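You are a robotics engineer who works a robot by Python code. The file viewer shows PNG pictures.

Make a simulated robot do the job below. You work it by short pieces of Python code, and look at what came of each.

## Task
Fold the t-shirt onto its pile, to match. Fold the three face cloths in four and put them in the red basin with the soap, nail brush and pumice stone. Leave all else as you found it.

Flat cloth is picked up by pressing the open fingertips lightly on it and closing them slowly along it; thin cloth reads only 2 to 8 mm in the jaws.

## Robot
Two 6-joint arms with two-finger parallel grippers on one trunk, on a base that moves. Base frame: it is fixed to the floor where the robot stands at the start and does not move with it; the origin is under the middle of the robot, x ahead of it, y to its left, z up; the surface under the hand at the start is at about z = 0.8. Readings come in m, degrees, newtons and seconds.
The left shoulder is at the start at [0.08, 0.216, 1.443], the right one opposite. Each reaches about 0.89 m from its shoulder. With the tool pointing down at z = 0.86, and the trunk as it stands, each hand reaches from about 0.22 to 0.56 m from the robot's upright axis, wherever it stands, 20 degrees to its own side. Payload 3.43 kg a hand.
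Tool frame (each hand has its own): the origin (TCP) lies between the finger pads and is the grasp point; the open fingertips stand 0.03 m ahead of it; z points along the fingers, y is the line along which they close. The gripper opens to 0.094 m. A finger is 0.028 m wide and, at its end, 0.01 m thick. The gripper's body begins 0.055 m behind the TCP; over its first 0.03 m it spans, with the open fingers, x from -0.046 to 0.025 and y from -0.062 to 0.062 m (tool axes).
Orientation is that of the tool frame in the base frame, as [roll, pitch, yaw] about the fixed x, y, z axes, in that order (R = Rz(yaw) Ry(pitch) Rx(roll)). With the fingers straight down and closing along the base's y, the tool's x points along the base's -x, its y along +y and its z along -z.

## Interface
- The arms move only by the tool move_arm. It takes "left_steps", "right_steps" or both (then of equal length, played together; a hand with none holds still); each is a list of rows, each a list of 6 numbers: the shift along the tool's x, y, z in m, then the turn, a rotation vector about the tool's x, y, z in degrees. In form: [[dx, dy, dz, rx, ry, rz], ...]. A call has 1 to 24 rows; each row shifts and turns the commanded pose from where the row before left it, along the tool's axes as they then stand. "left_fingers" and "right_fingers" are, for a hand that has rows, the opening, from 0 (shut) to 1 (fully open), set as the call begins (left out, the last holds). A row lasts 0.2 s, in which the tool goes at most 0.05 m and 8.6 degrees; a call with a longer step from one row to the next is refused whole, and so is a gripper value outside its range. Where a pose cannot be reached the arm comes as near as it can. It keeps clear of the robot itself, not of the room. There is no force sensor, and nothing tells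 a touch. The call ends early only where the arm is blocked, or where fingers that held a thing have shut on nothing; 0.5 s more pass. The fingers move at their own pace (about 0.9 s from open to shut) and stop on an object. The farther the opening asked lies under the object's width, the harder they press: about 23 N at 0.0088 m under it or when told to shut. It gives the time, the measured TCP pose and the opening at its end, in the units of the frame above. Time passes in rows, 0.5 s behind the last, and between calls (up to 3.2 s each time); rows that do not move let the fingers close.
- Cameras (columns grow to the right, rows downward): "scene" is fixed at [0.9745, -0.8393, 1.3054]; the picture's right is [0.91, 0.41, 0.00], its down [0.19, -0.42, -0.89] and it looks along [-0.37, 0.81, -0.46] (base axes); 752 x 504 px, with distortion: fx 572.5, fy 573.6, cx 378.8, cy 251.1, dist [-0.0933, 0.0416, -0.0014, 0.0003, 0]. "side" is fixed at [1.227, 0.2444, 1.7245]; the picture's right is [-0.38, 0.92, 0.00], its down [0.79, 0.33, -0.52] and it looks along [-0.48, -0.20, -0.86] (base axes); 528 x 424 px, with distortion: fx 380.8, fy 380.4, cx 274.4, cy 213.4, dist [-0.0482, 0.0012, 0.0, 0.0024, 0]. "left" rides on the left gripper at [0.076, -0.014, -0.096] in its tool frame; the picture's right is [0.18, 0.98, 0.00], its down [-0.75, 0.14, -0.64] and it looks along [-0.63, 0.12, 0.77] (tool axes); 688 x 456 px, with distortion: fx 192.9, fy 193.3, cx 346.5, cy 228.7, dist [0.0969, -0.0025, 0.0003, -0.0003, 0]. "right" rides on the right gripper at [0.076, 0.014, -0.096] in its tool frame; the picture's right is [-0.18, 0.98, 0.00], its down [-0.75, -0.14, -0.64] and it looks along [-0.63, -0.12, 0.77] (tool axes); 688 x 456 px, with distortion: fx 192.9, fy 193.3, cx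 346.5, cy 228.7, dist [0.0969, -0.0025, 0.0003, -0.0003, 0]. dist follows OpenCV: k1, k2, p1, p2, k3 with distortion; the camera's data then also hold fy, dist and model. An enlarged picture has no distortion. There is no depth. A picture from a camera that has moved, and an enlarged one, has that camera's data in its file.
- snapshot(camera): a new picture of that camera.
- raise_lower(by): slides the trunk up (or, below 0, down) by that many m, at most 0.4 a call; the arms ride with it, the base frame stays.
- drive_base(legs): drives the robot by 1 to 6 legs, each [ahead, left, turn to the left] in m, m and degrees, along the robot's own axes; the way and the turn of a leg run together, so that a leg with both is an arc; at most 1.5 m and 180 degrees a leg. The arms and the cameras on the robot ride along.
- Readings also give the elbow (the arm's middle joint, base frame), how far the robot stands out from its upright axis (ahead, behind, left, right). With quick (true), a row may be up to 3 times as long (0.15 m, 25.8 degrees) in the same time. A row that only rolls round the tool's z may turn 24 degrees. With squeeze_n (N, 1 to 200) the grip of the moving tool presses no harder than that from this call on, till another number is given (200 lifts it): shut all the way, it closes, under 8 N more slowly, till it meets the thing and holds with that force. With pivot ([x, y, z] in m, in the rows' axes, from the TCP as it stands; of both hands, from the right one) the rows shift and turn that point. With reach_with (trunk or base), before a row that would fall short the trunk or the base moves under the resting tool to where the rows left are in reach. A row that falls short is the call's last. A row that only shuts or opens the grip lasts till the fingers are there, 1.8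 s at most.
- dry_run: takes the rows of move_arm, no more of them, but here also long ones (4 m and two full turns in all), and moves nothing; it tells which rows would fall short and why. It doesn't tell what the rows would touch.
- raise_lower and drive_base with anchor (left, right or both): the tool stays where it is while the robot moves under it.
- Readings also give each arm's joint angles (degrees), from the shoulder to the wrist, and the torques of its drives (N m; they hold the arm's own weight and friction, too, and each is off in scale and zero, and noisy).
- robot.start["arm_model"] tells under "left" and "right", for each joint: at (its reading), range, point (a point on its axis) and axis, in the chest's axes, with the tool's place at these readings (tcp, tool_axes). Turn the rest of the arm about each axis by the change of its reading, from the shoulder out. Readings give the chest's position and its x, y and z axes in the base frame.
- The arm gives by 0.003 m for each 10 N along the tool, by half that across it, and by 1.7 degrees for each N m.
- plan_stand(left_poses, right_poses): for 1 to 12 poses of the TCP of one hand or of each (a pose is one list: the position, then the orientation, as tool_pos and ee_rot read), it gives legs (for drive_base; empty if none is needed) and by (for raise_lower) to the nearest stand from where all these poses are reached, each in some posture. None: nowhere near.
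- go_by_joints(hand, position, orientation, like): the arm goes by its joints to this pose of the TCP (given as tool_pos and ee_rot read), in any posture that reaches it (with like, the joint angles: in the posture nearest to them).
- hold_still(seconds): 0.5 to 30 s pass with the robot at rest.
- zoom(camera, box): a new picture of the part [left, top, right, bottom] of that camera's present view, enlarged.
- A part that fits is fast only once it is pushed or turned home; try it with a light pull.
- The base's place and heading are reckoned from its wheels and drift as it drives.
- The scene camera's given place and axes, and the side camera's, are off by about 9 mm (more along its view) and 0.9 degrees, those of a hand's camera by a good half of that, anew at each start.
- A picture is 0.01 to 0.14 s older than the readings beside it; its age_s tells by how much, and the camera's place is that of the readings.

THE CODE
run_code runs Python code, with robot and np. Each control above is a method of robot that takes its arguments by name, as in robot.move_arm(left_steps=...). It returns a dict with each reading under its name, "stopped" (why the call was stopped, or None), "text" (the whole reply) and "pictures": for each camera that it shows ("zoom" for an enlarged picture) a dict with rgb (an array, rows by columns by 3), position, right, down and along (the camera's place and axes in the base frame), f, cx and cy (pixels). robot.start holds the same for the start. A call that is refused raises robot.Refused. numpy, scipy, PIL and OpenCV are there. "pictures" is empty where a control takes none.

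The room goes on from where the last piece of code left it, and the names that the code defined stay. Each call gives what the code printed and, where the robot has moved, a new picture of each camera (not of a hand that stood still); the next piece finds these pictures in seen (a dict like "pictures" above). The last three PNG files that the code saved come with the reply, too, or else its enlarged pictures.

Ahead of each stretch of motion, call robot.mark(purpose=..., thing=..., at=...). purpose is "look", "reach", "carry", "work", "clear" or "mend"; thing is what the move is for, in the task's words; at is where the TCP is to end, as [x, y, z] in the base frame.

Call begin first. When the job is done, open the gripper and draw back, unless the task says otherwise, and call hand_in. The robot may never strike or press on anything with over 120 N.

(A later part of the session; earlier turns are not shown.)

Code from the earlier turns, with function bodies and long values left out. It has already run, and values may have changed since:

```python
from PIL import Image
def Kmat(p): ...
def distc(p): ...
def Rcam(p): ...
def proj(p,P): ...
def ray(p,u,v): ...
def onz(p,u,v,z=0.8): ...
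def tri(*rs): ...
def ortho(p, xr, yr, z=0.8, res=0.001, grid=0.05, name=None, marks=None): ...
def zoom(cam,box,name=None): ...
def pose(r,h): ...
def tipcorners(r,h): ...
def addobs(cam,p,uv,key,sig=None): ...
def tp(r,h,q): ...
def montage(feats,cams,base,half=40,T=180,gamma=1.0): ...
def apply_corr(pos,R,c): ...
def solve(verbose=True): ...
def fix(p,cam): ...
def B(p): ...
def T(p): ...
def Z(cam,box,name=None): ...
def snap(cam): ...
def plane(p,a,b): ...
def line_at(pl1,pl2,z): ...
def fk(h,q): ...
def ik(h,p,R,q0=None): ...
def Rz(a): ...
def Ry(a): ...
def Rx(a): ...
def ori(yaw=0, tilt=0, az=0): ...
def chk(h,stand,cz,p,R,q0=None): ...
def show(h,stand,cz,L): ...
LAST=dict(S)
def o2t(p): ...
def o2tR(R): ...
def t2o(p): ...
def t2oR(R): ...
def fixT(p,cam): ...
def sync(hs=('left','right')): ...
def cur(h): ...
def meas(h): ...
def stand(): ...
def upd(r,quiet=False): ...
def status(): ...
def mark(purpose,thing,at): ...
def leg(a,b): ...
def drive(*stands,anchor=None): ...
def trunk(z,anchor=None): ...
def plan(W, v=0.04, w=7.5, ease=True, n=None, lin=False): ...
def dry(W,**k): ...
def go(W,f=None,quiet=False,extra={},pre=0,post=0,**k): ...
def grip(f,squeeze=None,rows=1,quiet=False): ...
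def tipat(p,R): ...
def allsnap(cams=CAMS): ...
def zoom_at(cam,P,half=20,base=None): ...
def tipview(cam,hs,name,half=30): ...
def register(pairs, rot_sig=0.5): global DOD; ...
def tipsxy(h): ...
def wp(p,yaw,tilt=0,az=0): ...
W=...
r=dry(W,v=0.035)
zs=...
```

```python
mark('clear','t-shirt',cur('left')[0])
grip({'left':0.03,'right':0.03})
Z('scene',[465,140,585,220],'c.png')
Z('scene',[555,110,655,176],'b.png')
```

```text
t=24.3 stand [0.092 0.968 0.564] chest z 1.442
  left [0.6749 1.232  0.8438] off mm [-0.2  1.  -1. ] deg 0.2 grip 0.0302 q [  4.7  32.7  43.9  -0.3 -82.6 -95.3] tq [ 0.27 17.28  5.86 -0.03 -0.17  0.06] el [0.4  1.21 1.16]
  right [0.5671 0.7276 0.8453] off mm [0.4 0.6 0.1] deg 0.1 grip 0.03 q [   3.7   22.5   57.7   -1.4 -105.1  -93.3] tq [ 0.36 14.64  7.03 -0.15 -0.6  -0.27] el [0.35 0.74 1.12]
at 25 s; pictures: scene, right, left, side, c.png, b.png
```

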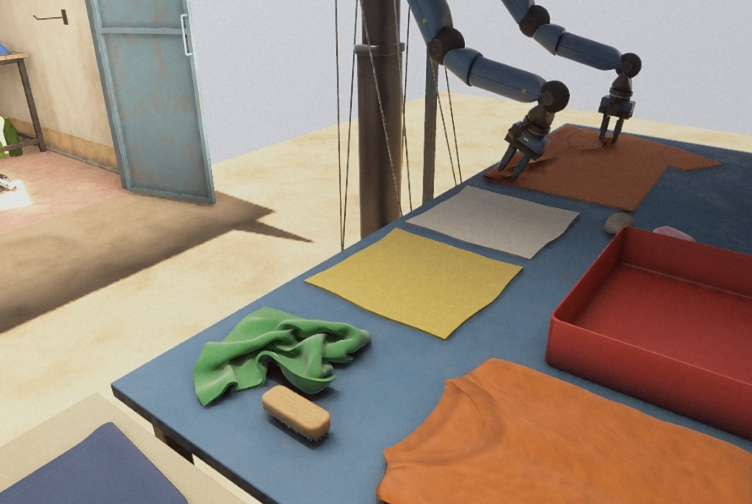

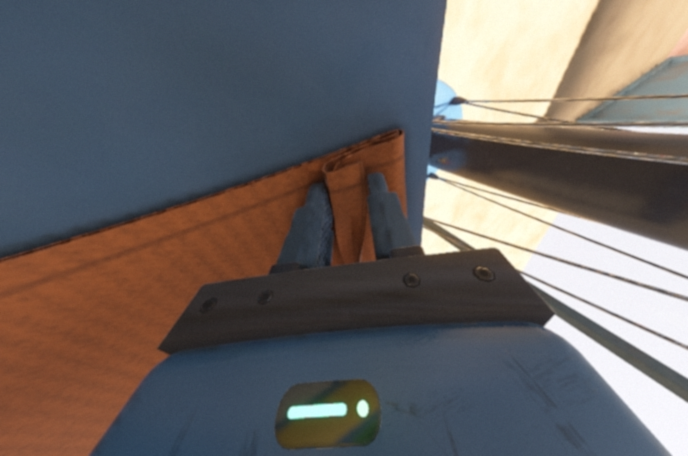

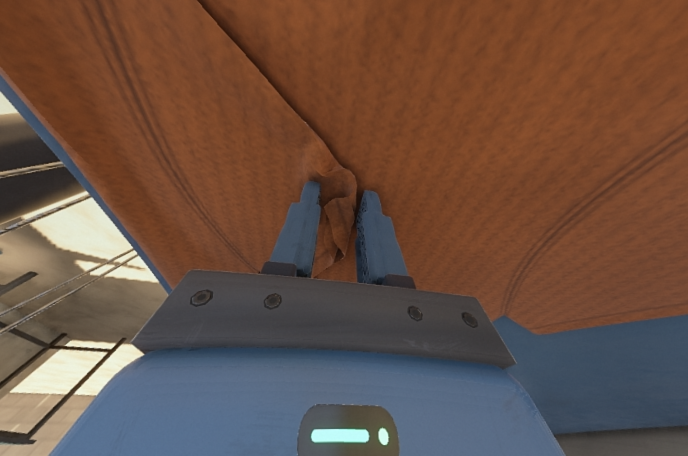

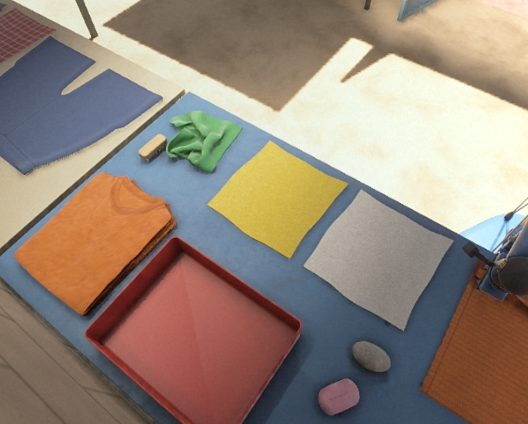

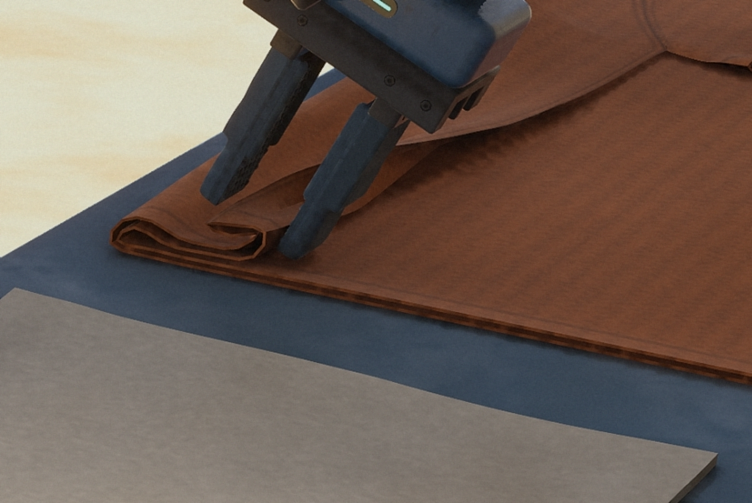

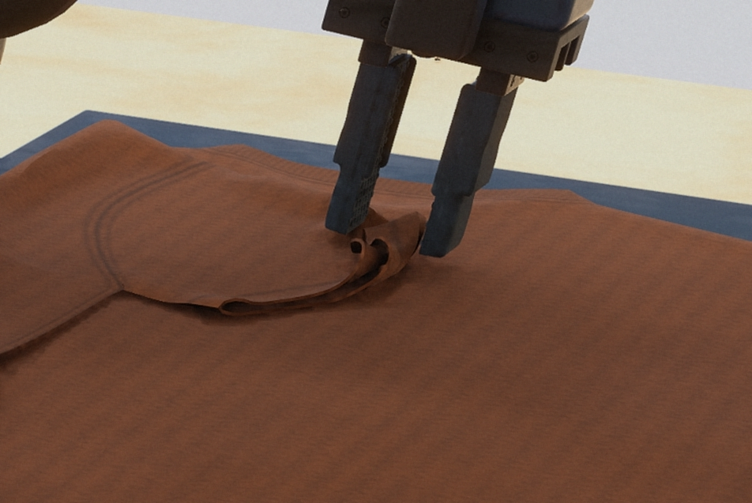

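```python
V=allsnap()
a=zoom_at('right',meas('right')[0]-[0.01,0,0.03],half=60,base=V); Image.fromarray(a['rgb']).save('a.png')
b=zoom_at('left',meas('left')[0]-[0,0,0.03],half=60,base=V); Image.fromarray(b['rgb']).save('b.png')
zs=Z('scene',[465,140,585,220])
for uv in [(110,243),(130,220),(207,224),(262,232),(268,245),(225,235),(180,235)]:
    o,d=ray(zs,*uv); P=o+d*(0.701-o[1])/d[1]; print(uv,P)
ortho(V['right'],(0.42,0.8),(0.6,0.95),z=0.808,name='c.png',res=0.0005,marks=tipsxy('right'))
```

```text
(110, 243) [0.4989 0.701  0.8014]
(130, 220) [0.5074 0.701  0.8134]
(207, 224) [0.5425 0.701  0.8186]
(262, 232) [0.5673 0.701  0.82  ]
(268, 245) [0.5705 0.701  0.815 ]
(225, 235) [0.551  0.701  0.8155]
(180, 235) [0.5308 0.701  0.8114]
at 25 s; pictures: a.png, b.png, c.png
```

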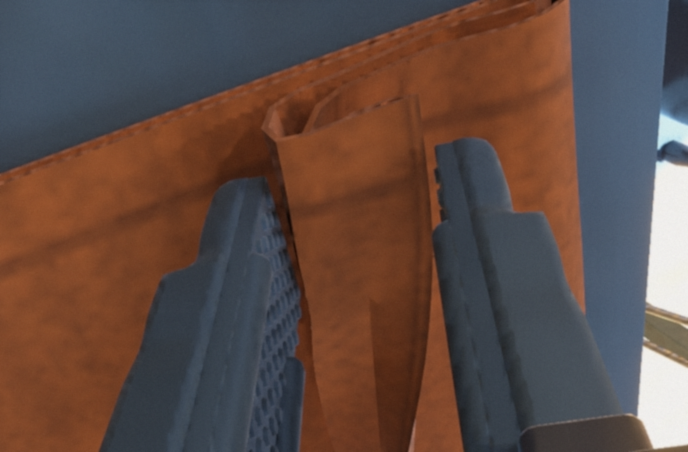

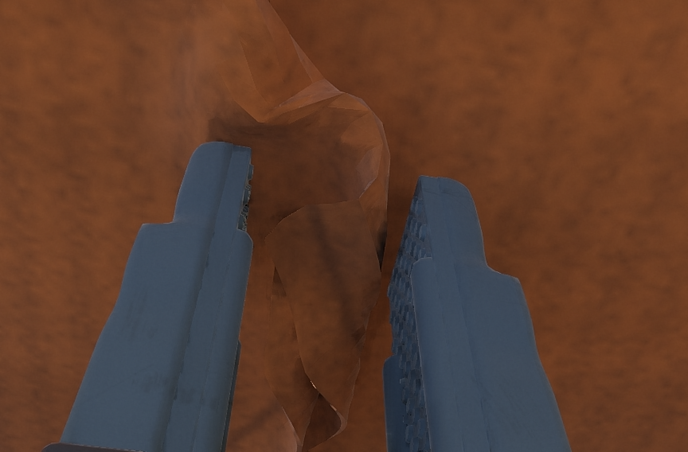

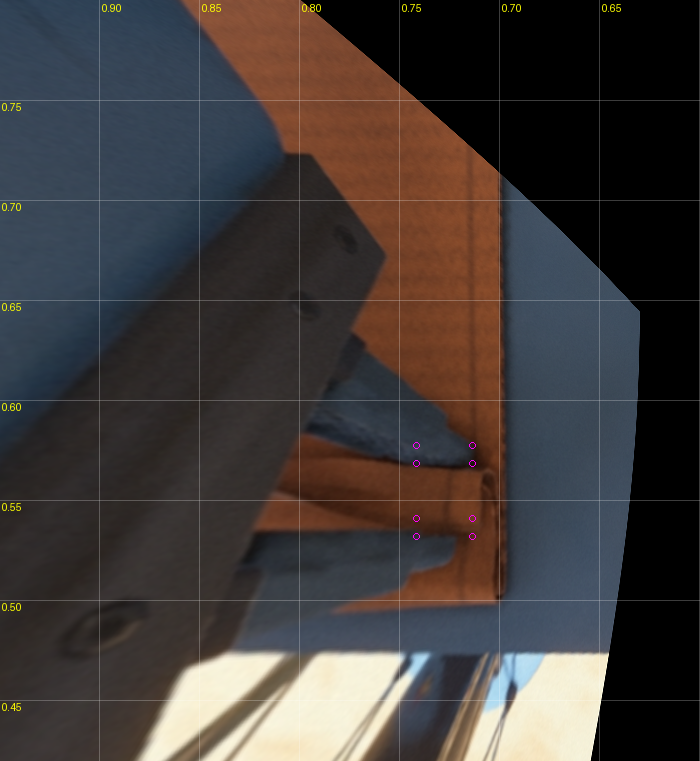

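```python
W={'left':[wp((0.674,1.229,0.811),-90,0,0),wp((0.70,1.226,0.810),-90,4,0),wp((0.745,1.222,0.810),-90,10,0),wp((0.76,1.222,0.86),-90,14,0)],
   'right':[wp((0.551,0.727,0.812),90),wp((0.585,0.727,0.8105),90),wp((0.635,0.727,0.809),90),wp((0.665,0.727,0.86),90,5,0)]}
r=dry(W,v=0.025)
if 'every row' in r['text']:
    mark('work','t-shirt',W['left'][-1][0])
    go(W,v=0.025)
    zs=Z('scene',[440,100,752,260],'b.png')
    ortho(zs,(0.4,1.1),(0.6,1.5),z=0.806,name='a.png',res=0.001)
    Z('scene',[465,120,615,220],'c.png')
```

```text
11 rows: every row is in reach
t=27.6 stand [0.092 0.968 0.564] chest z 1.442
  left [0.7523 1.2233 0.8883] off mm [-0.4  1.3 -0.8] deg 0.2 grip 0.0302 q [  3.7  31.4  53.6   1.2 -71.1 -94.6] tq [ 1.06 17.99  6.52 -0.01  0.4  -0.06] el [0.39 1.2  1.15]
  right [0.6632 0.7277 0.8907] off mm [0.9 0.7 0.8] deg 0.2 grip 0.03 q [  3.6  19.   74.7   0.2 -88.9 -93.2] tq [ 0.97 14.45  7.94 -0.08 -0.07 -0.31] el [0.33 0.75 1.11]
at 28 s; pictures: scene, right, left, side, b.png, a.png, c.png
```

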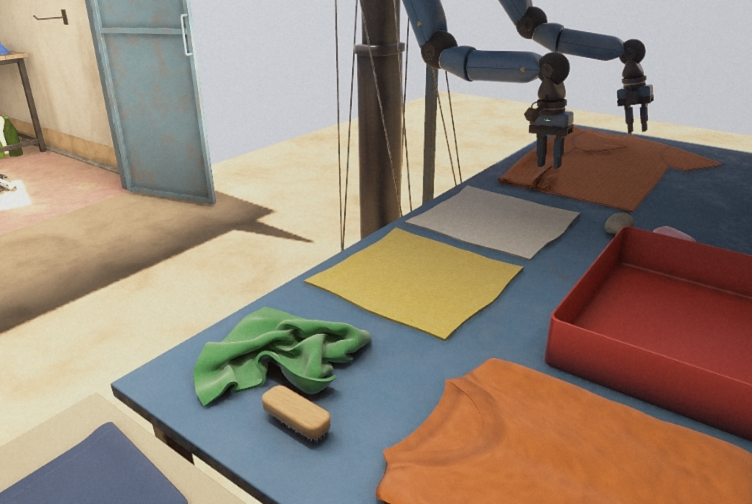

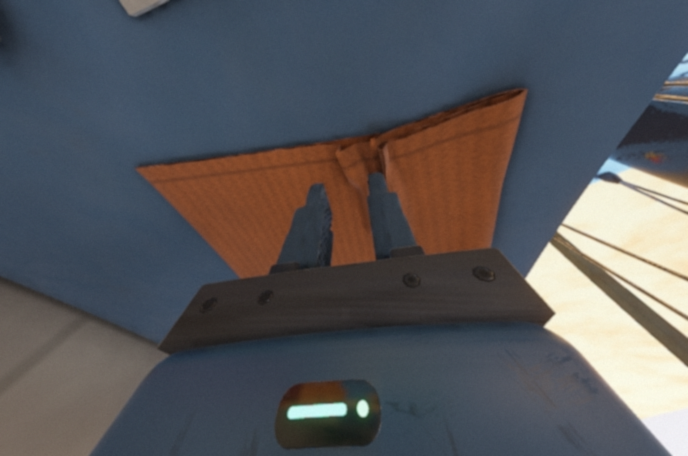

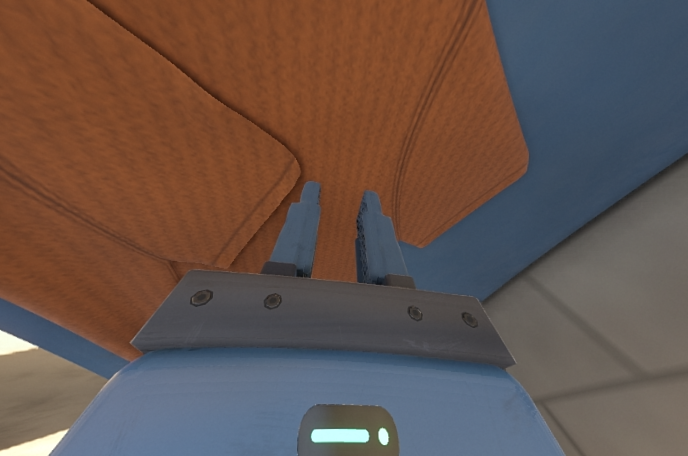

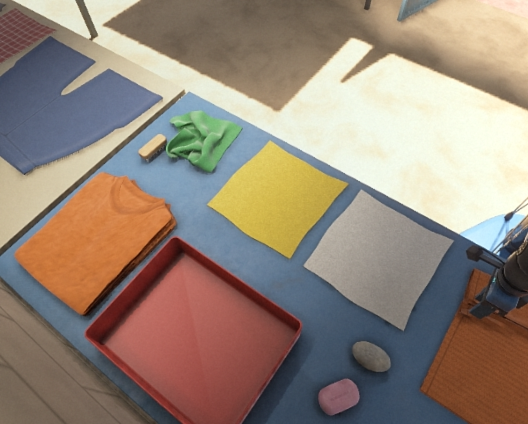

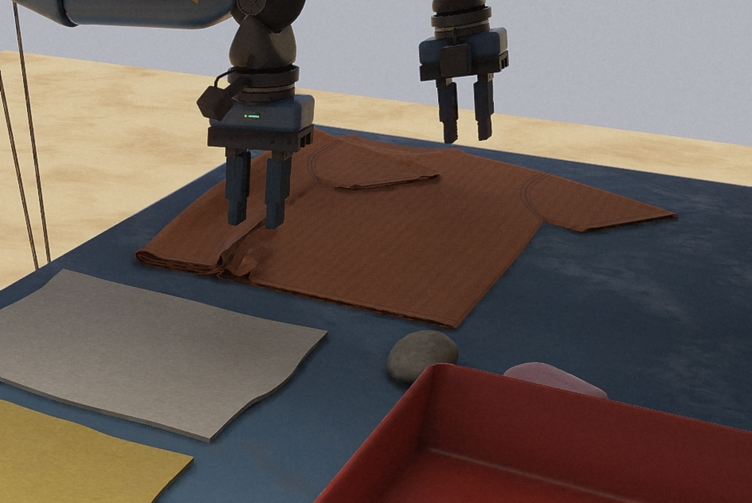

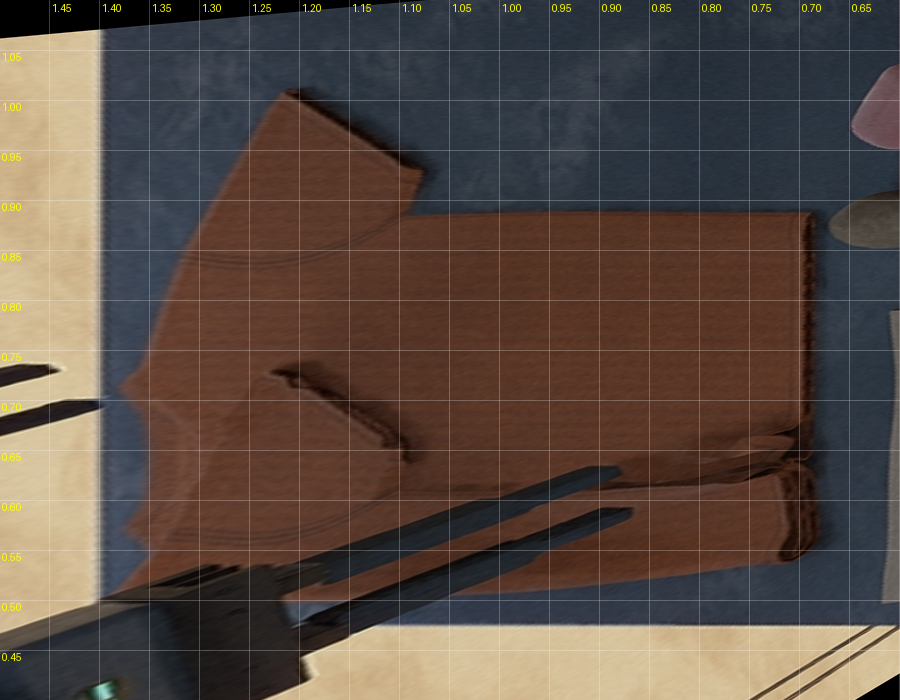

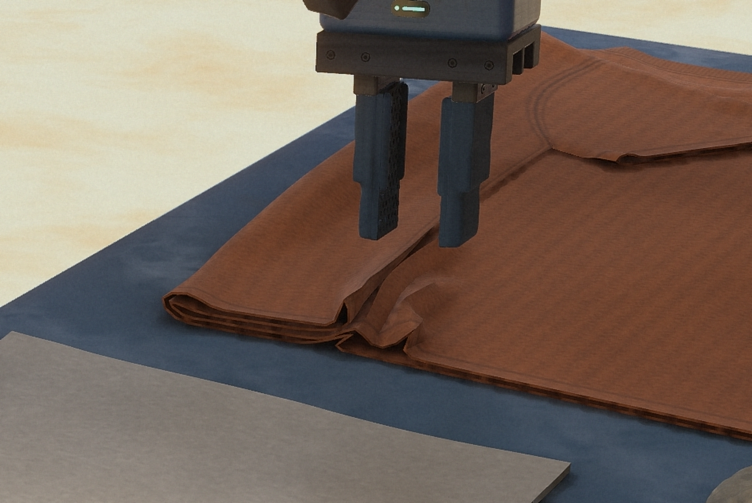

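```python
V=allsnap()
ortho(V['right'],(0.45,0.95),(0.6,1.0),z=0.806,name='a.png',res=0.0005)
Z('scene',[500,160,590,220],'b.png')
ortho(V['left'],(0.45,1.1),(0.95,1.4),z=0.804,name='c.png',res=0.0007)
```

```text
at 28 s; pictures: a.png, b.png, c.png
```

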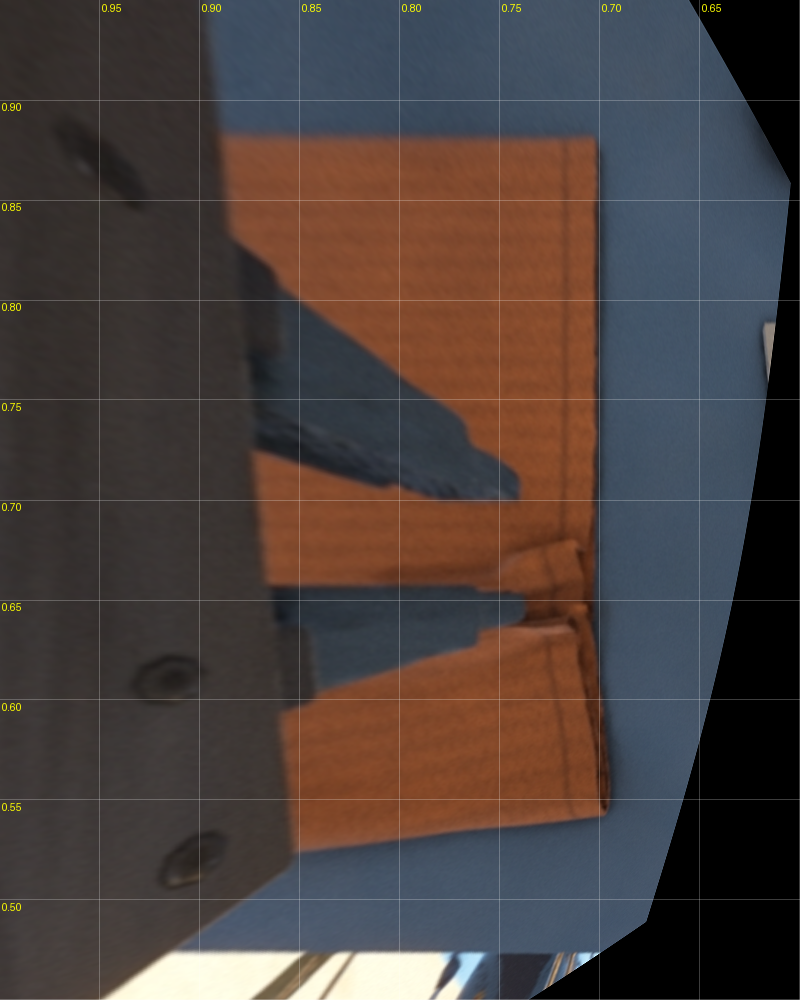

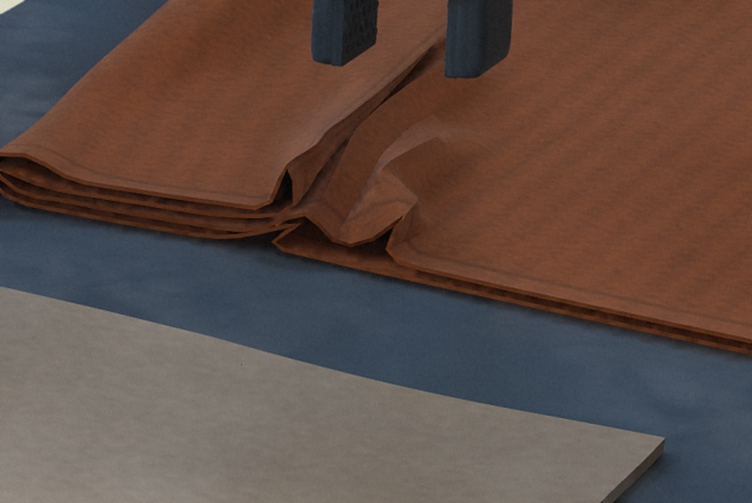

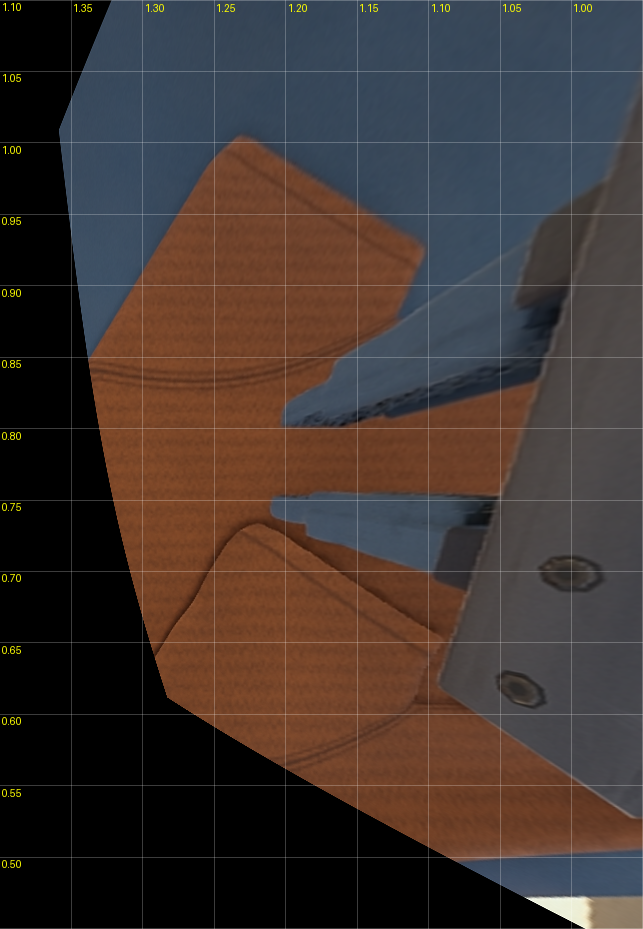

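```python
mark('mend','t-shirt',(0.53,0.728,0.834))
go({'right':[wp((0.60,0.728,0.84),90),wp((0.579,0.728,0.815),90),wp((0.578,0.728,0.8035),90)]},v=0.025)
go({'right':[wp((0.529,0.730,0.8035),90)]},v=0.0125)
Z('scene',[475,150,595,230],'b.png')
V=allsnap()
ortho(V['right'],(0.45,0.95),(0.6,1.0),z=0.806,name='a.png',res=0.0005)
```

```text
t=29.1 stand [0.092 0.968 0.564] chest z 1.442
  left [0.7522 1.2234 0.8882] off mm [-0.6  1.4 -0.9] deg 0.3 grip 0.0302 q [  3.7  31.4  53.4   1.2 -71.1 -94.6] tq [ 0.83 17.65  6.16  0.    0.36 -0.02] el [0.39 1.2  1.15]
  right [0.5782 0.7286 0.8354] off mm [0.2 0.6 1.9] deg 0.4 grip 0.03 q [  4.    8.1  79.9  -0.2 -87.6 -93.5] tq [ 1.13  9.41  6.97 -0.11  0.11 -0.33] el [0.26 0.75 1.09]
t=30.5 stand [0.092 0.968 0.564] chest z 1.442
  left [0.7523 1.2234 0.8883] off mm [-0.5  1.4 -0.8] deg 0.3 grip 0.0302 q [  3.7  31.4  53.5   1.2 -71.1 -94.6] tq [ 0.91 17.63  6.88  0.03  0.27  0.04] el [0.39 1.2  1.15]
  right [0.531  0.7309 0.8356] off mm [2.  0.9 2.1] deg 0.1 grip 0.0299 q [  4.2   0.4  89.1  -0.1 -89.4 -93.7] tq [ 0.47  6.72  7.13 -0.11 -0.5  -0.25] el [0.21 0.75 1.08]
at 31 s; pictures: scene, right, side, b.png, a.png
```

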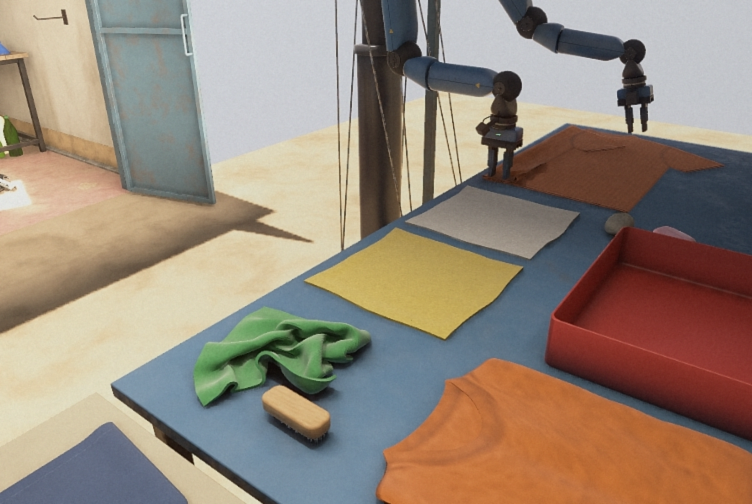

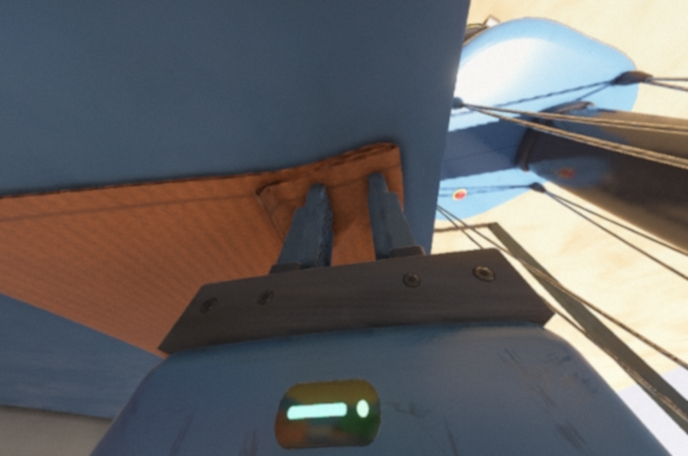

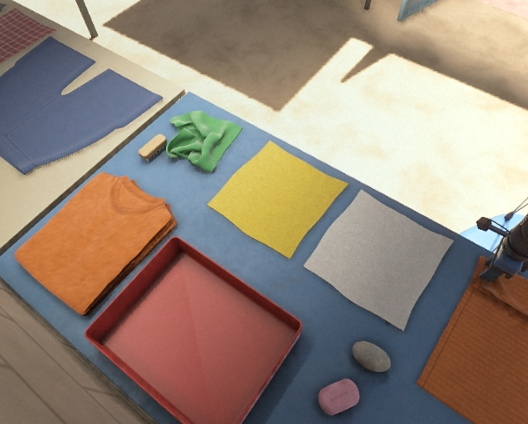

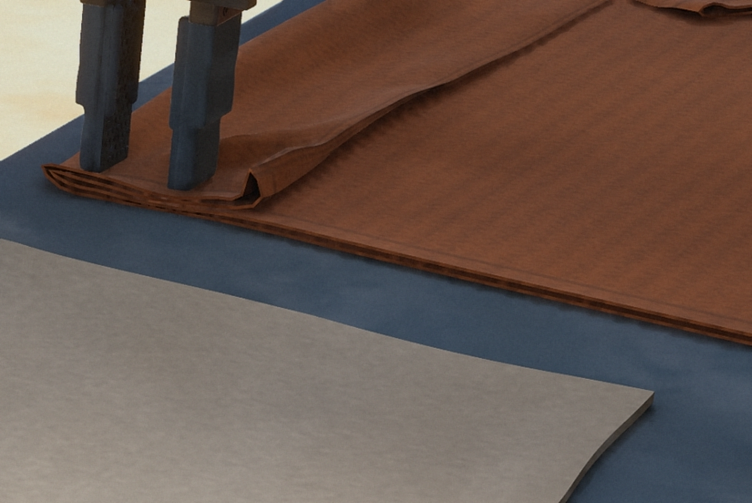

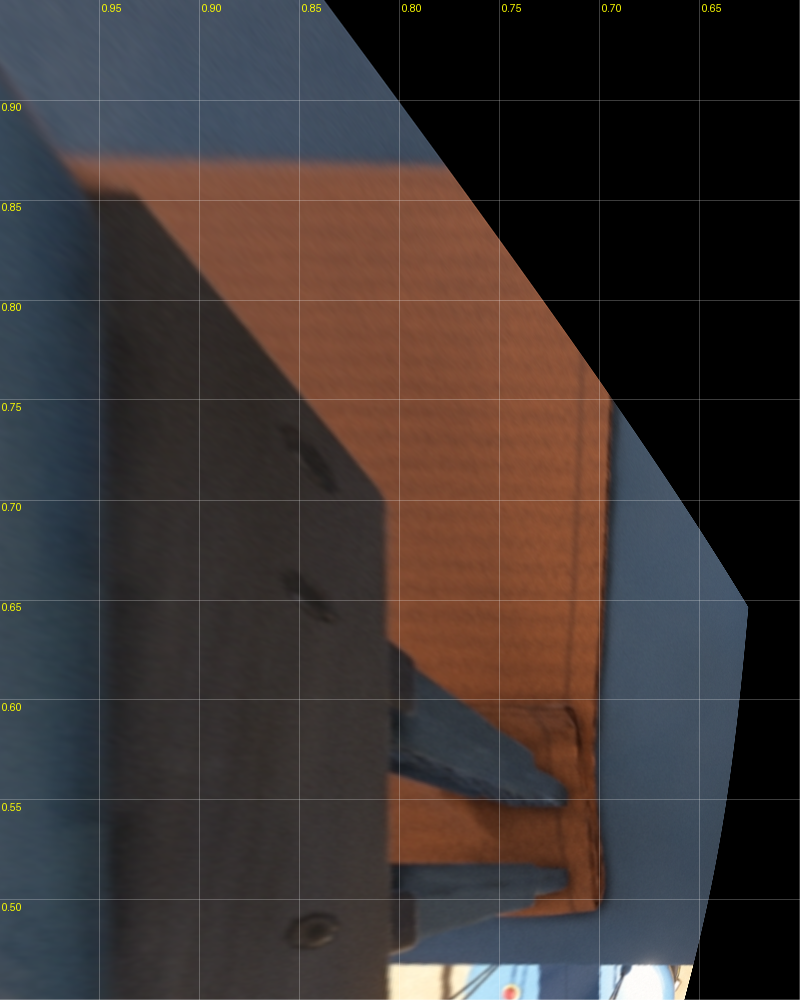

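```python
zs=Z('scene',[440,100,752,260])
ortho(zs,(0.4,1.1),(0.6,1.5),z=0.803,name='a.png',res=0.001)
V=allsnap()
ortho(V['left'],(0.45,1.1),(0.95,1.4),z=0.803,name='c.png',res=0.0007)
st=(0.245,0.985,-12)
for cz in (1.32,):
    show('left',st,cz,[wp((0.98,1.225,.80),-90),wp((0.98,1.225,.85),-90),wp((0.9,1.225,.90),-90,12),wp((0.78,1.225,.95),-90,24),wp((0.66,1.225,.89),-90,22),wp((0.58,1.225,.815),-90,18)])
    show('right',st,cz,[wp((0.85,0.72,.80),90),wp((0.78,0.72,.86),90,20),wp((0.70,0.72,.815),90,40)])
```

```text
l [0.98  1.225 0.83 ] q [ 16.  52.  29.  -0. -81. -94.] err 0.0 0.0 elbow [0.67 1.2  1.12]
l [0.98  1.225 0.88 ] q [ 16.  48.  45.  -0. -93. -94.] err 0.0 0.0 elbow [0.66 1.2  1.11]
l [0.894 1.225 0.929] q [  17.   25.   93.    1. -107.  -95.] err 0.0 0.0 elbow [0.56 1.2  1.01]
l [0.768 1.225 0.977] q [  20.    6.  130.    4. -112.  -96.] err 0.0 0.0 elbow [0.44 1.19 0.96]
l [0.649 1.225 0.918] q [  25.  -18.  141.    5. -102. -101.] err 0.0 0.0 elbow [0.29 1.16 0.96]
l [0.571 1.225 0.844] q [  30.  -34.  138.    6.  -87. -108.] err 0.0 0.0 elbow [0.21 1.13 1.  ]
r [0.85 0.72 0.83] q [ -8.  38.  54.   0. -92. -94.] err 0.0 0.0 elbow [0.53 0.74 1.06]
r [0.77  0.72  0.888] q [ -7.  14. 102.   2. -96. -95.] err 0.0 0.0 elbow [0.4  0.75 0.98]
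r [0.681 0.72  0.838] q [ -4. -13. 116.   6. -64. -99.] err 0.0 0.0 elbow [0.23 0.76 0.96]
at 31 s; pictures: a.png, c.png
```

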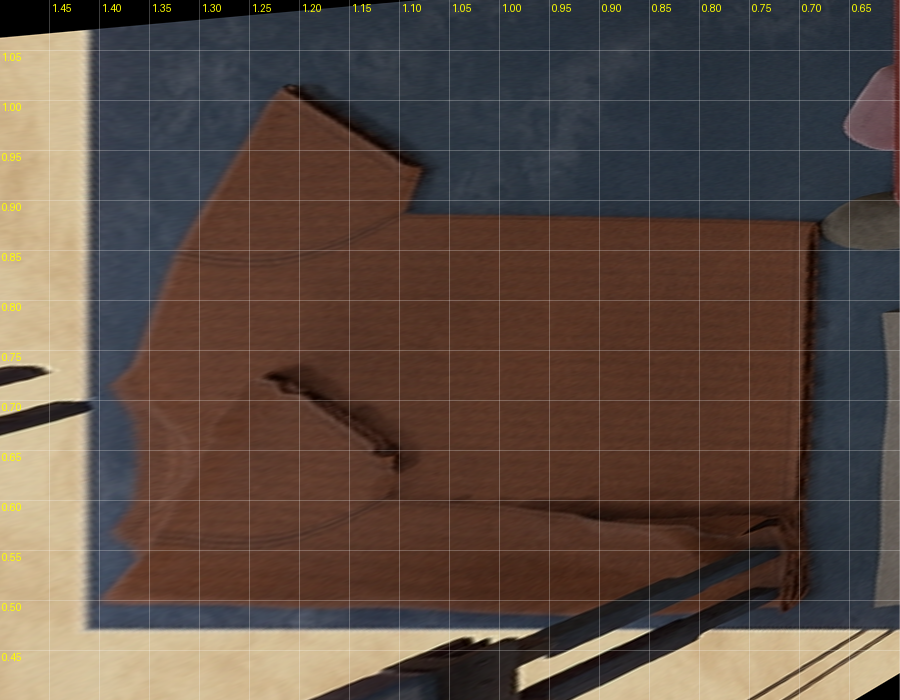

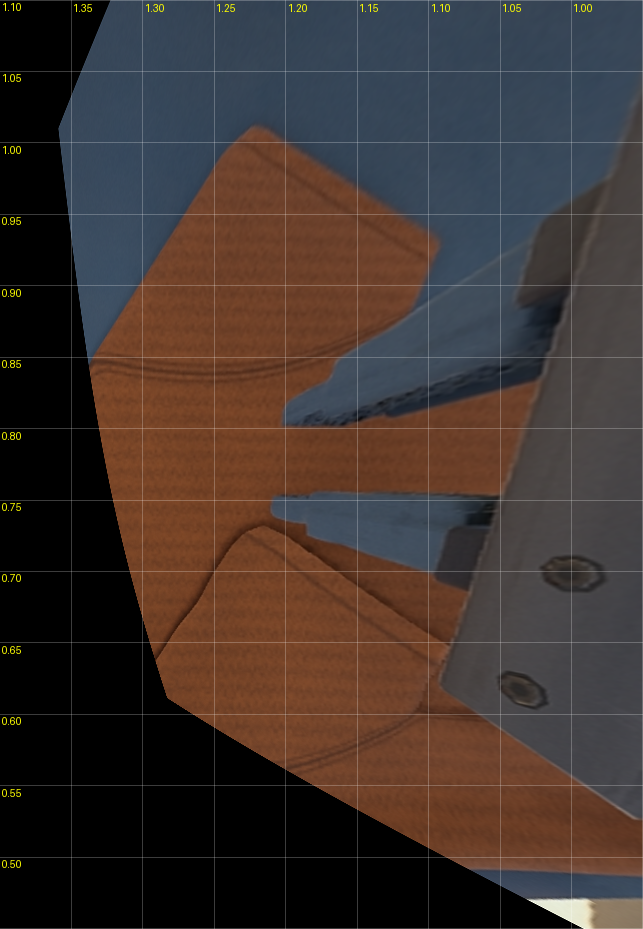

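```python
def rel(w,st,cz):
    # the pose that, riding with the robot from its present stand to st/cz, becomes w
    s0=stand(); z0=LAST['chest position'][2]; R=Rz(s0[2]-st[2])
    return (R@(w[0]-[st[0],st[1],cz])+[s0[0],s0[1],z0], R@w[1])
st=(0.258,1.04,-14); cz=1.31
show('left',st,cz,[wp((0.992,1.22,.80),-90),wp((0.985,1.22,.85),-90),wp((0.9,1.22,.90),-90,14),wp((0.78,1.22,.94),-90,27),wp((0.66,1.22,.89),-90,24),wp((0.575,1.22,.815),-90,20)])
show('right',st,cz,[wp((0.86,0.715,.80),90),wp((0.78,0.715,.86),90,20),wp((0.70,0.715,.815),90,40)])
L=rel(wp((0.982,1.22,0.85),-90),st,cz); Rr=rel(wp((0.852,0.715,0.85),90),st,cz)
print(L[0],Rr[0])
W={'left':[(cur('left')[0]+[0.005,0,0.03],cur('left')[1]),L],'right':[wp((0.535,0.73,0.85),90),Rr]}
r=dry(W)
if 'every row' in r['text']:
    mark('reach','t-shirt',(0.992,1.22,0.829))
    go(W,f={'left':0.033,'right':0.033},quiet=True)
    drive(st); trunk(cz)
```

```text
l [0.992 1.22  0.83 ] q [ 13.  47.  40.  -0. -87. -89.] err 0.0 0.0 elbow [0.68 1.23 1.09]
l [0.985 1.22  0.88 ] q [ 13.  44.  55.  -0. -98. -89.] err 0.0 0.0 elbow [0.67 1.23 1.07]
l [0.893 1.22  0.929] q [  13.   22.  101.   -0. -109.  -89.] err 0.0 0.0 elbow [0.56 1.23 0.99]
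l [0.766 1.22  0.967] q [  12.    0.  136.   -1. -109.  -89.] err 0.0 0.0 elbow [0.43 1.23 0.95]
l [0.648 1.22  0.917] q [ 11. -23. 146.  -1. -99. -87.] err 0.0 0.0 elbow [0.28 1.24 0.96]
l [0.565 1.22  0.843] q [  9. -41. 142.  -2. -81. -85.] err 0.0 0.0 elbow [0.18 1.25 1.01]
r [0.86  0.715 0.83 ] q [ -5.  41.  51.   0. -92. -99.] err 0.0 0.0 elbow [0.55 0.77 1.06]
r [0.77  0.715 0.888] q [  -1.   15.  102.    4.  -98. -102.] err 0.0 0.0 elbow [0.41 0.78 0.97]
r [0.681 0.715 0.838] q [   6.  -11.  116.   14.  -68. -111.] err 0.0 0.0 elbow [0.25 0.82 0.95]
[0.7478 1.3243 1.0123] [0.749  0.8028 1.0123]
10 rows: every row is in reach
t=36.5 stand [  0.261   1.04  -14.236] chest z 1.442
  left [0.9845 1.2215 1.0108] off mm [0. 0. 0.] deg 0.0 grip 0.0331 q [ 13.3  43.2  55.8   0.2 -99.1 -89.1] tq [ 0.58 19.94  6.12  0.02  0.   -0.06] el [0.66 1.23 1.2 ]
  right [0.8527 0.7163 1.0118] off mm [0. 0. 0.] deg 0.0 grip 0.0329 q [  -4.6   39.2   63.3   -0.2 -102.3  -99.4] tq [ 0.71 19.68  8.05 -0.12 -0.11 -0.25] el [0.54 0.77 1.18]
t=38.7 stand [  0.261   1.04  -14.236] chest z 1.310
  left [0.9836 1.2216 0.8804] off mm [0. 0. 0.] deg 0.0 grip 0.0331 q [ 13.3  43.3  55.8   0.2 -99.2 -89.1] tq [ 0.71 20.03  6.14 -0.04  0.06 -0.01] el [0.66 1.23 1.07]
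  right [0.8519 0.7158 0.881 ] off mm [0. 0. 0.] deg 0.0 grip 0.0329 q [  -4.5   39.3   63.2   -0.2 -102.3  -99.4] tq [ 0.48 18.78  7.94 -0.09 -0.02 -0.22] el [0.54 0.77 1.05]
at 39 s; pictures: scene, right, left, side
```

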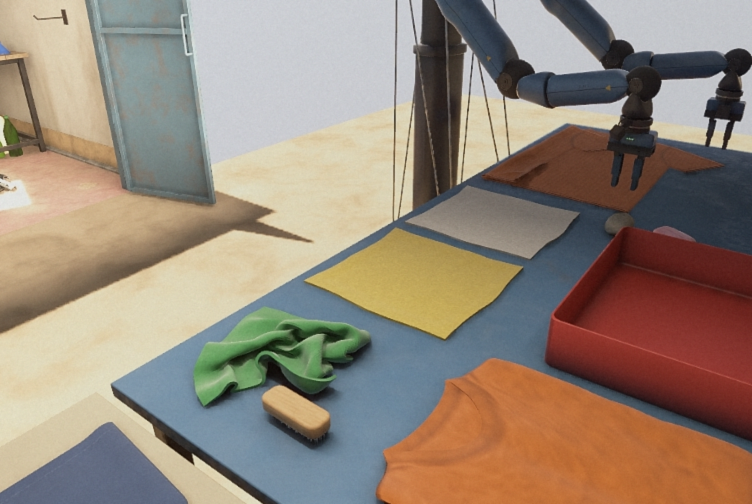

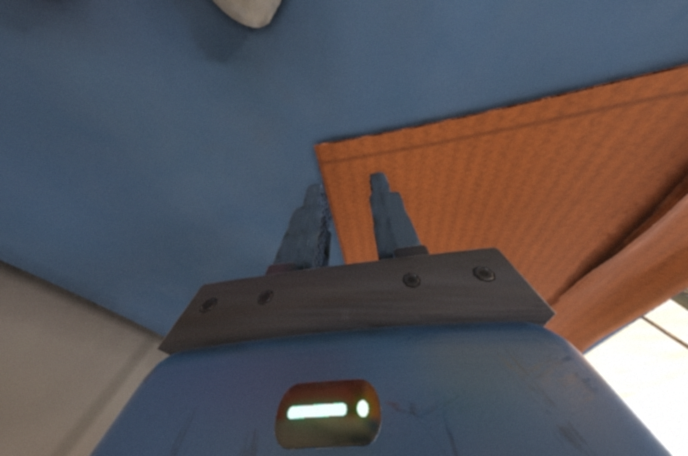

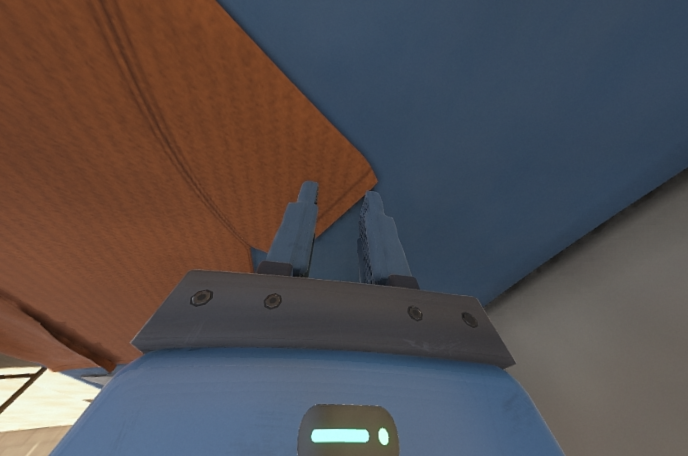

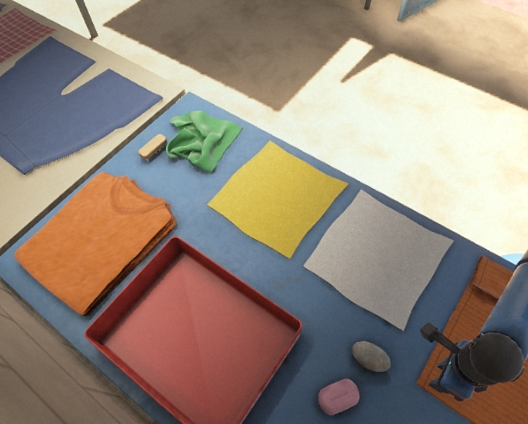

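```python
V=allsnap()
ortho(V['left'],(0.7,1.1),(1.0,1.4),z=0.803,name='a.png',res=0.0005,marks=tipsxy('left'))
ortho(V['right'],(0.45,1.0),(0.55,0.95),z=0.803,name='b.png',res=0.0006,marks=tipsxy('right'))
zs=Z('scene',[440,100,752,260])
ortho(zs,(0.4,1.1),(0.6,1.5),z=0.803,name='c.png',res=0.001)
```

```text
at 39 s; pictures: a.png, b.png, c.png
```

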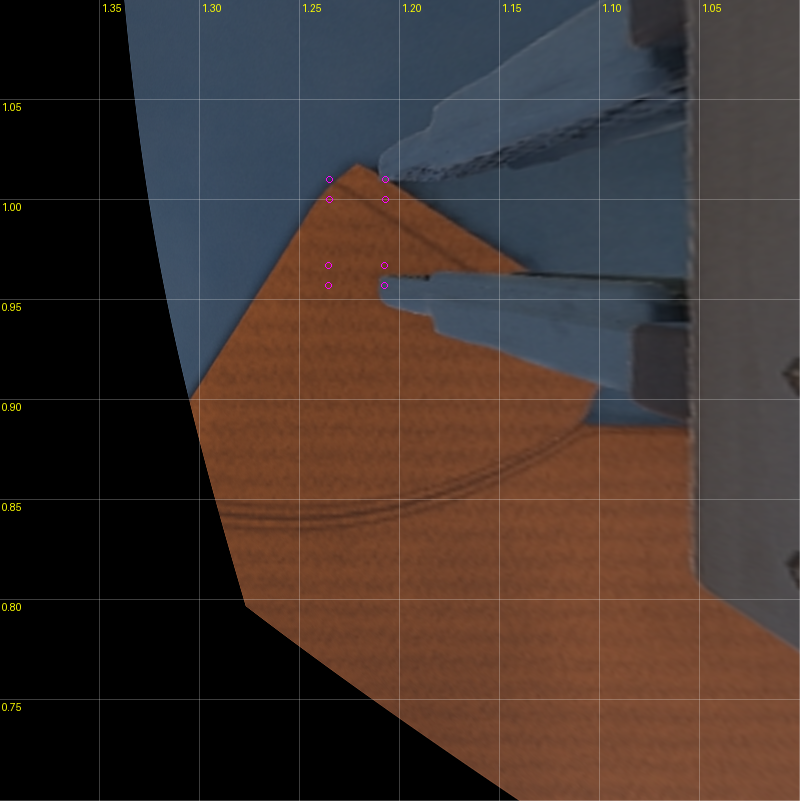

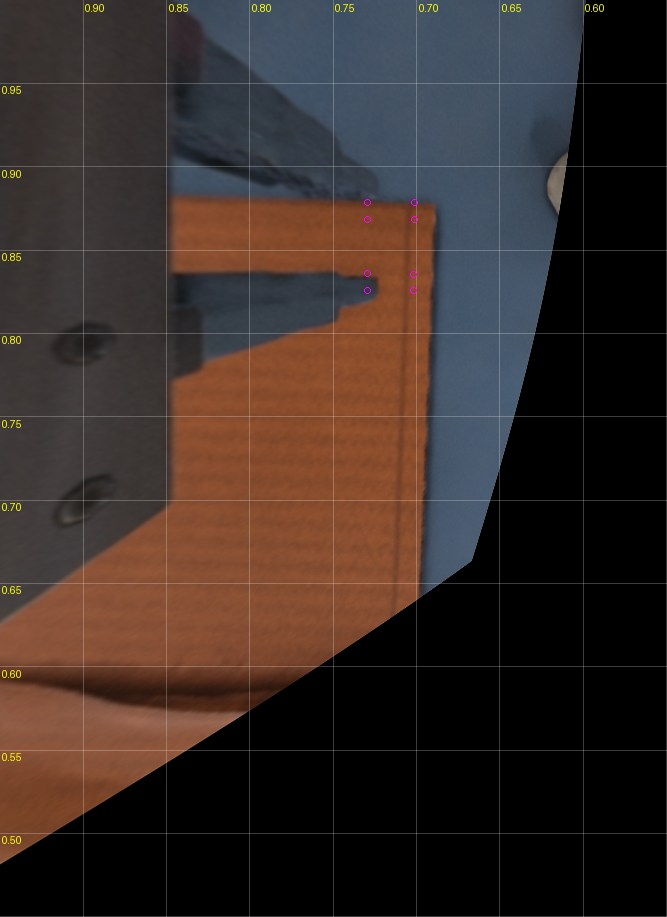

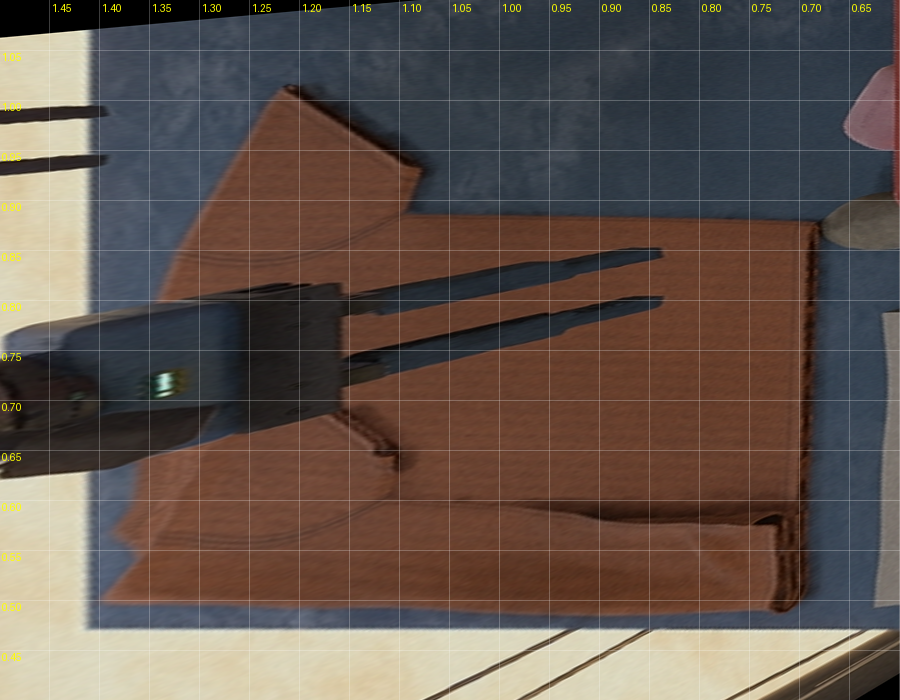

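```python
mark('reach','t-shirt',(0.992,1.221,0.829))
go({'left':[wp((0.992,1.221,0.812),-90),wp((0.992,1.221,0.7995),-90)],'right':[wp((0.8565,0.712,0.812),90),wp((0.8565,0.712,0.7995),90)]},v=0.018)
grip({'left':0,'right':0},squeeze=7.5)
V=allsnap()
a=zoom_at('scene',meas('right')[0]-[0,0,0.02],half=28,base=V); Image.fromarray(a['rgb']).save('a.png')
a=zoom_at('scene',meas('left')[0]-[0,0,0.02],half=22,base=V); Image.fromarray(a['rgb']).save('b.png')
```

```text
t=39.8 stand [  0.261   1.04  -14.236] chest z 1.311
  left [0.9912 1.2207 0.8324] off mm [-0.8 -0.3  2.9] deg 0.4 grip 0.0331 q [ 13.2  46.4  41.    0.2 -87.3 -89.1] tq [ 1.04 18.06  4.13 -0.06 -0.12  0.03] el [0.68 1.23 1.09]
  right [0.8557 0.7128 0.8327] off mm [-0.8  0.8  3.2] deg 0.4 grip 0.0328 q [  -4.3   40.5   52.    -0.2  -92.5 -100.1] tq [ 0.43 16.45  5.82 -0.15 -0.25 -0.22] el [0.54 0.77 1.06]
t=43.1 stand [  0.261   1.04  -14.236] chest z 1.310
  left [0.9916 1.2207 0.8324] off mm [-0.4 -0.3  2.9] deg 0.2 grip 0.0032 q [ 13.2  46.5  40.8   0.  -87.3 -89.1] tq [ 0.7  17.78  4.88 -0.06  0.18 -0.01] el [0.68 1.23 1.09]
  right [0.8555 0.7124 0.8328] off mm [-1.   0.4  3.3] deg 0.2 grip 0.0044 q [  -4.2   40.6   52.     0.1  -92.6 -100.1] tq [ 0.52 16.41  5.92  0.19  0.38 -0.29] el [0.54 0.77 1.06]
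at 44 s; pictures: scene, right, left, side, a.png, b.png
```

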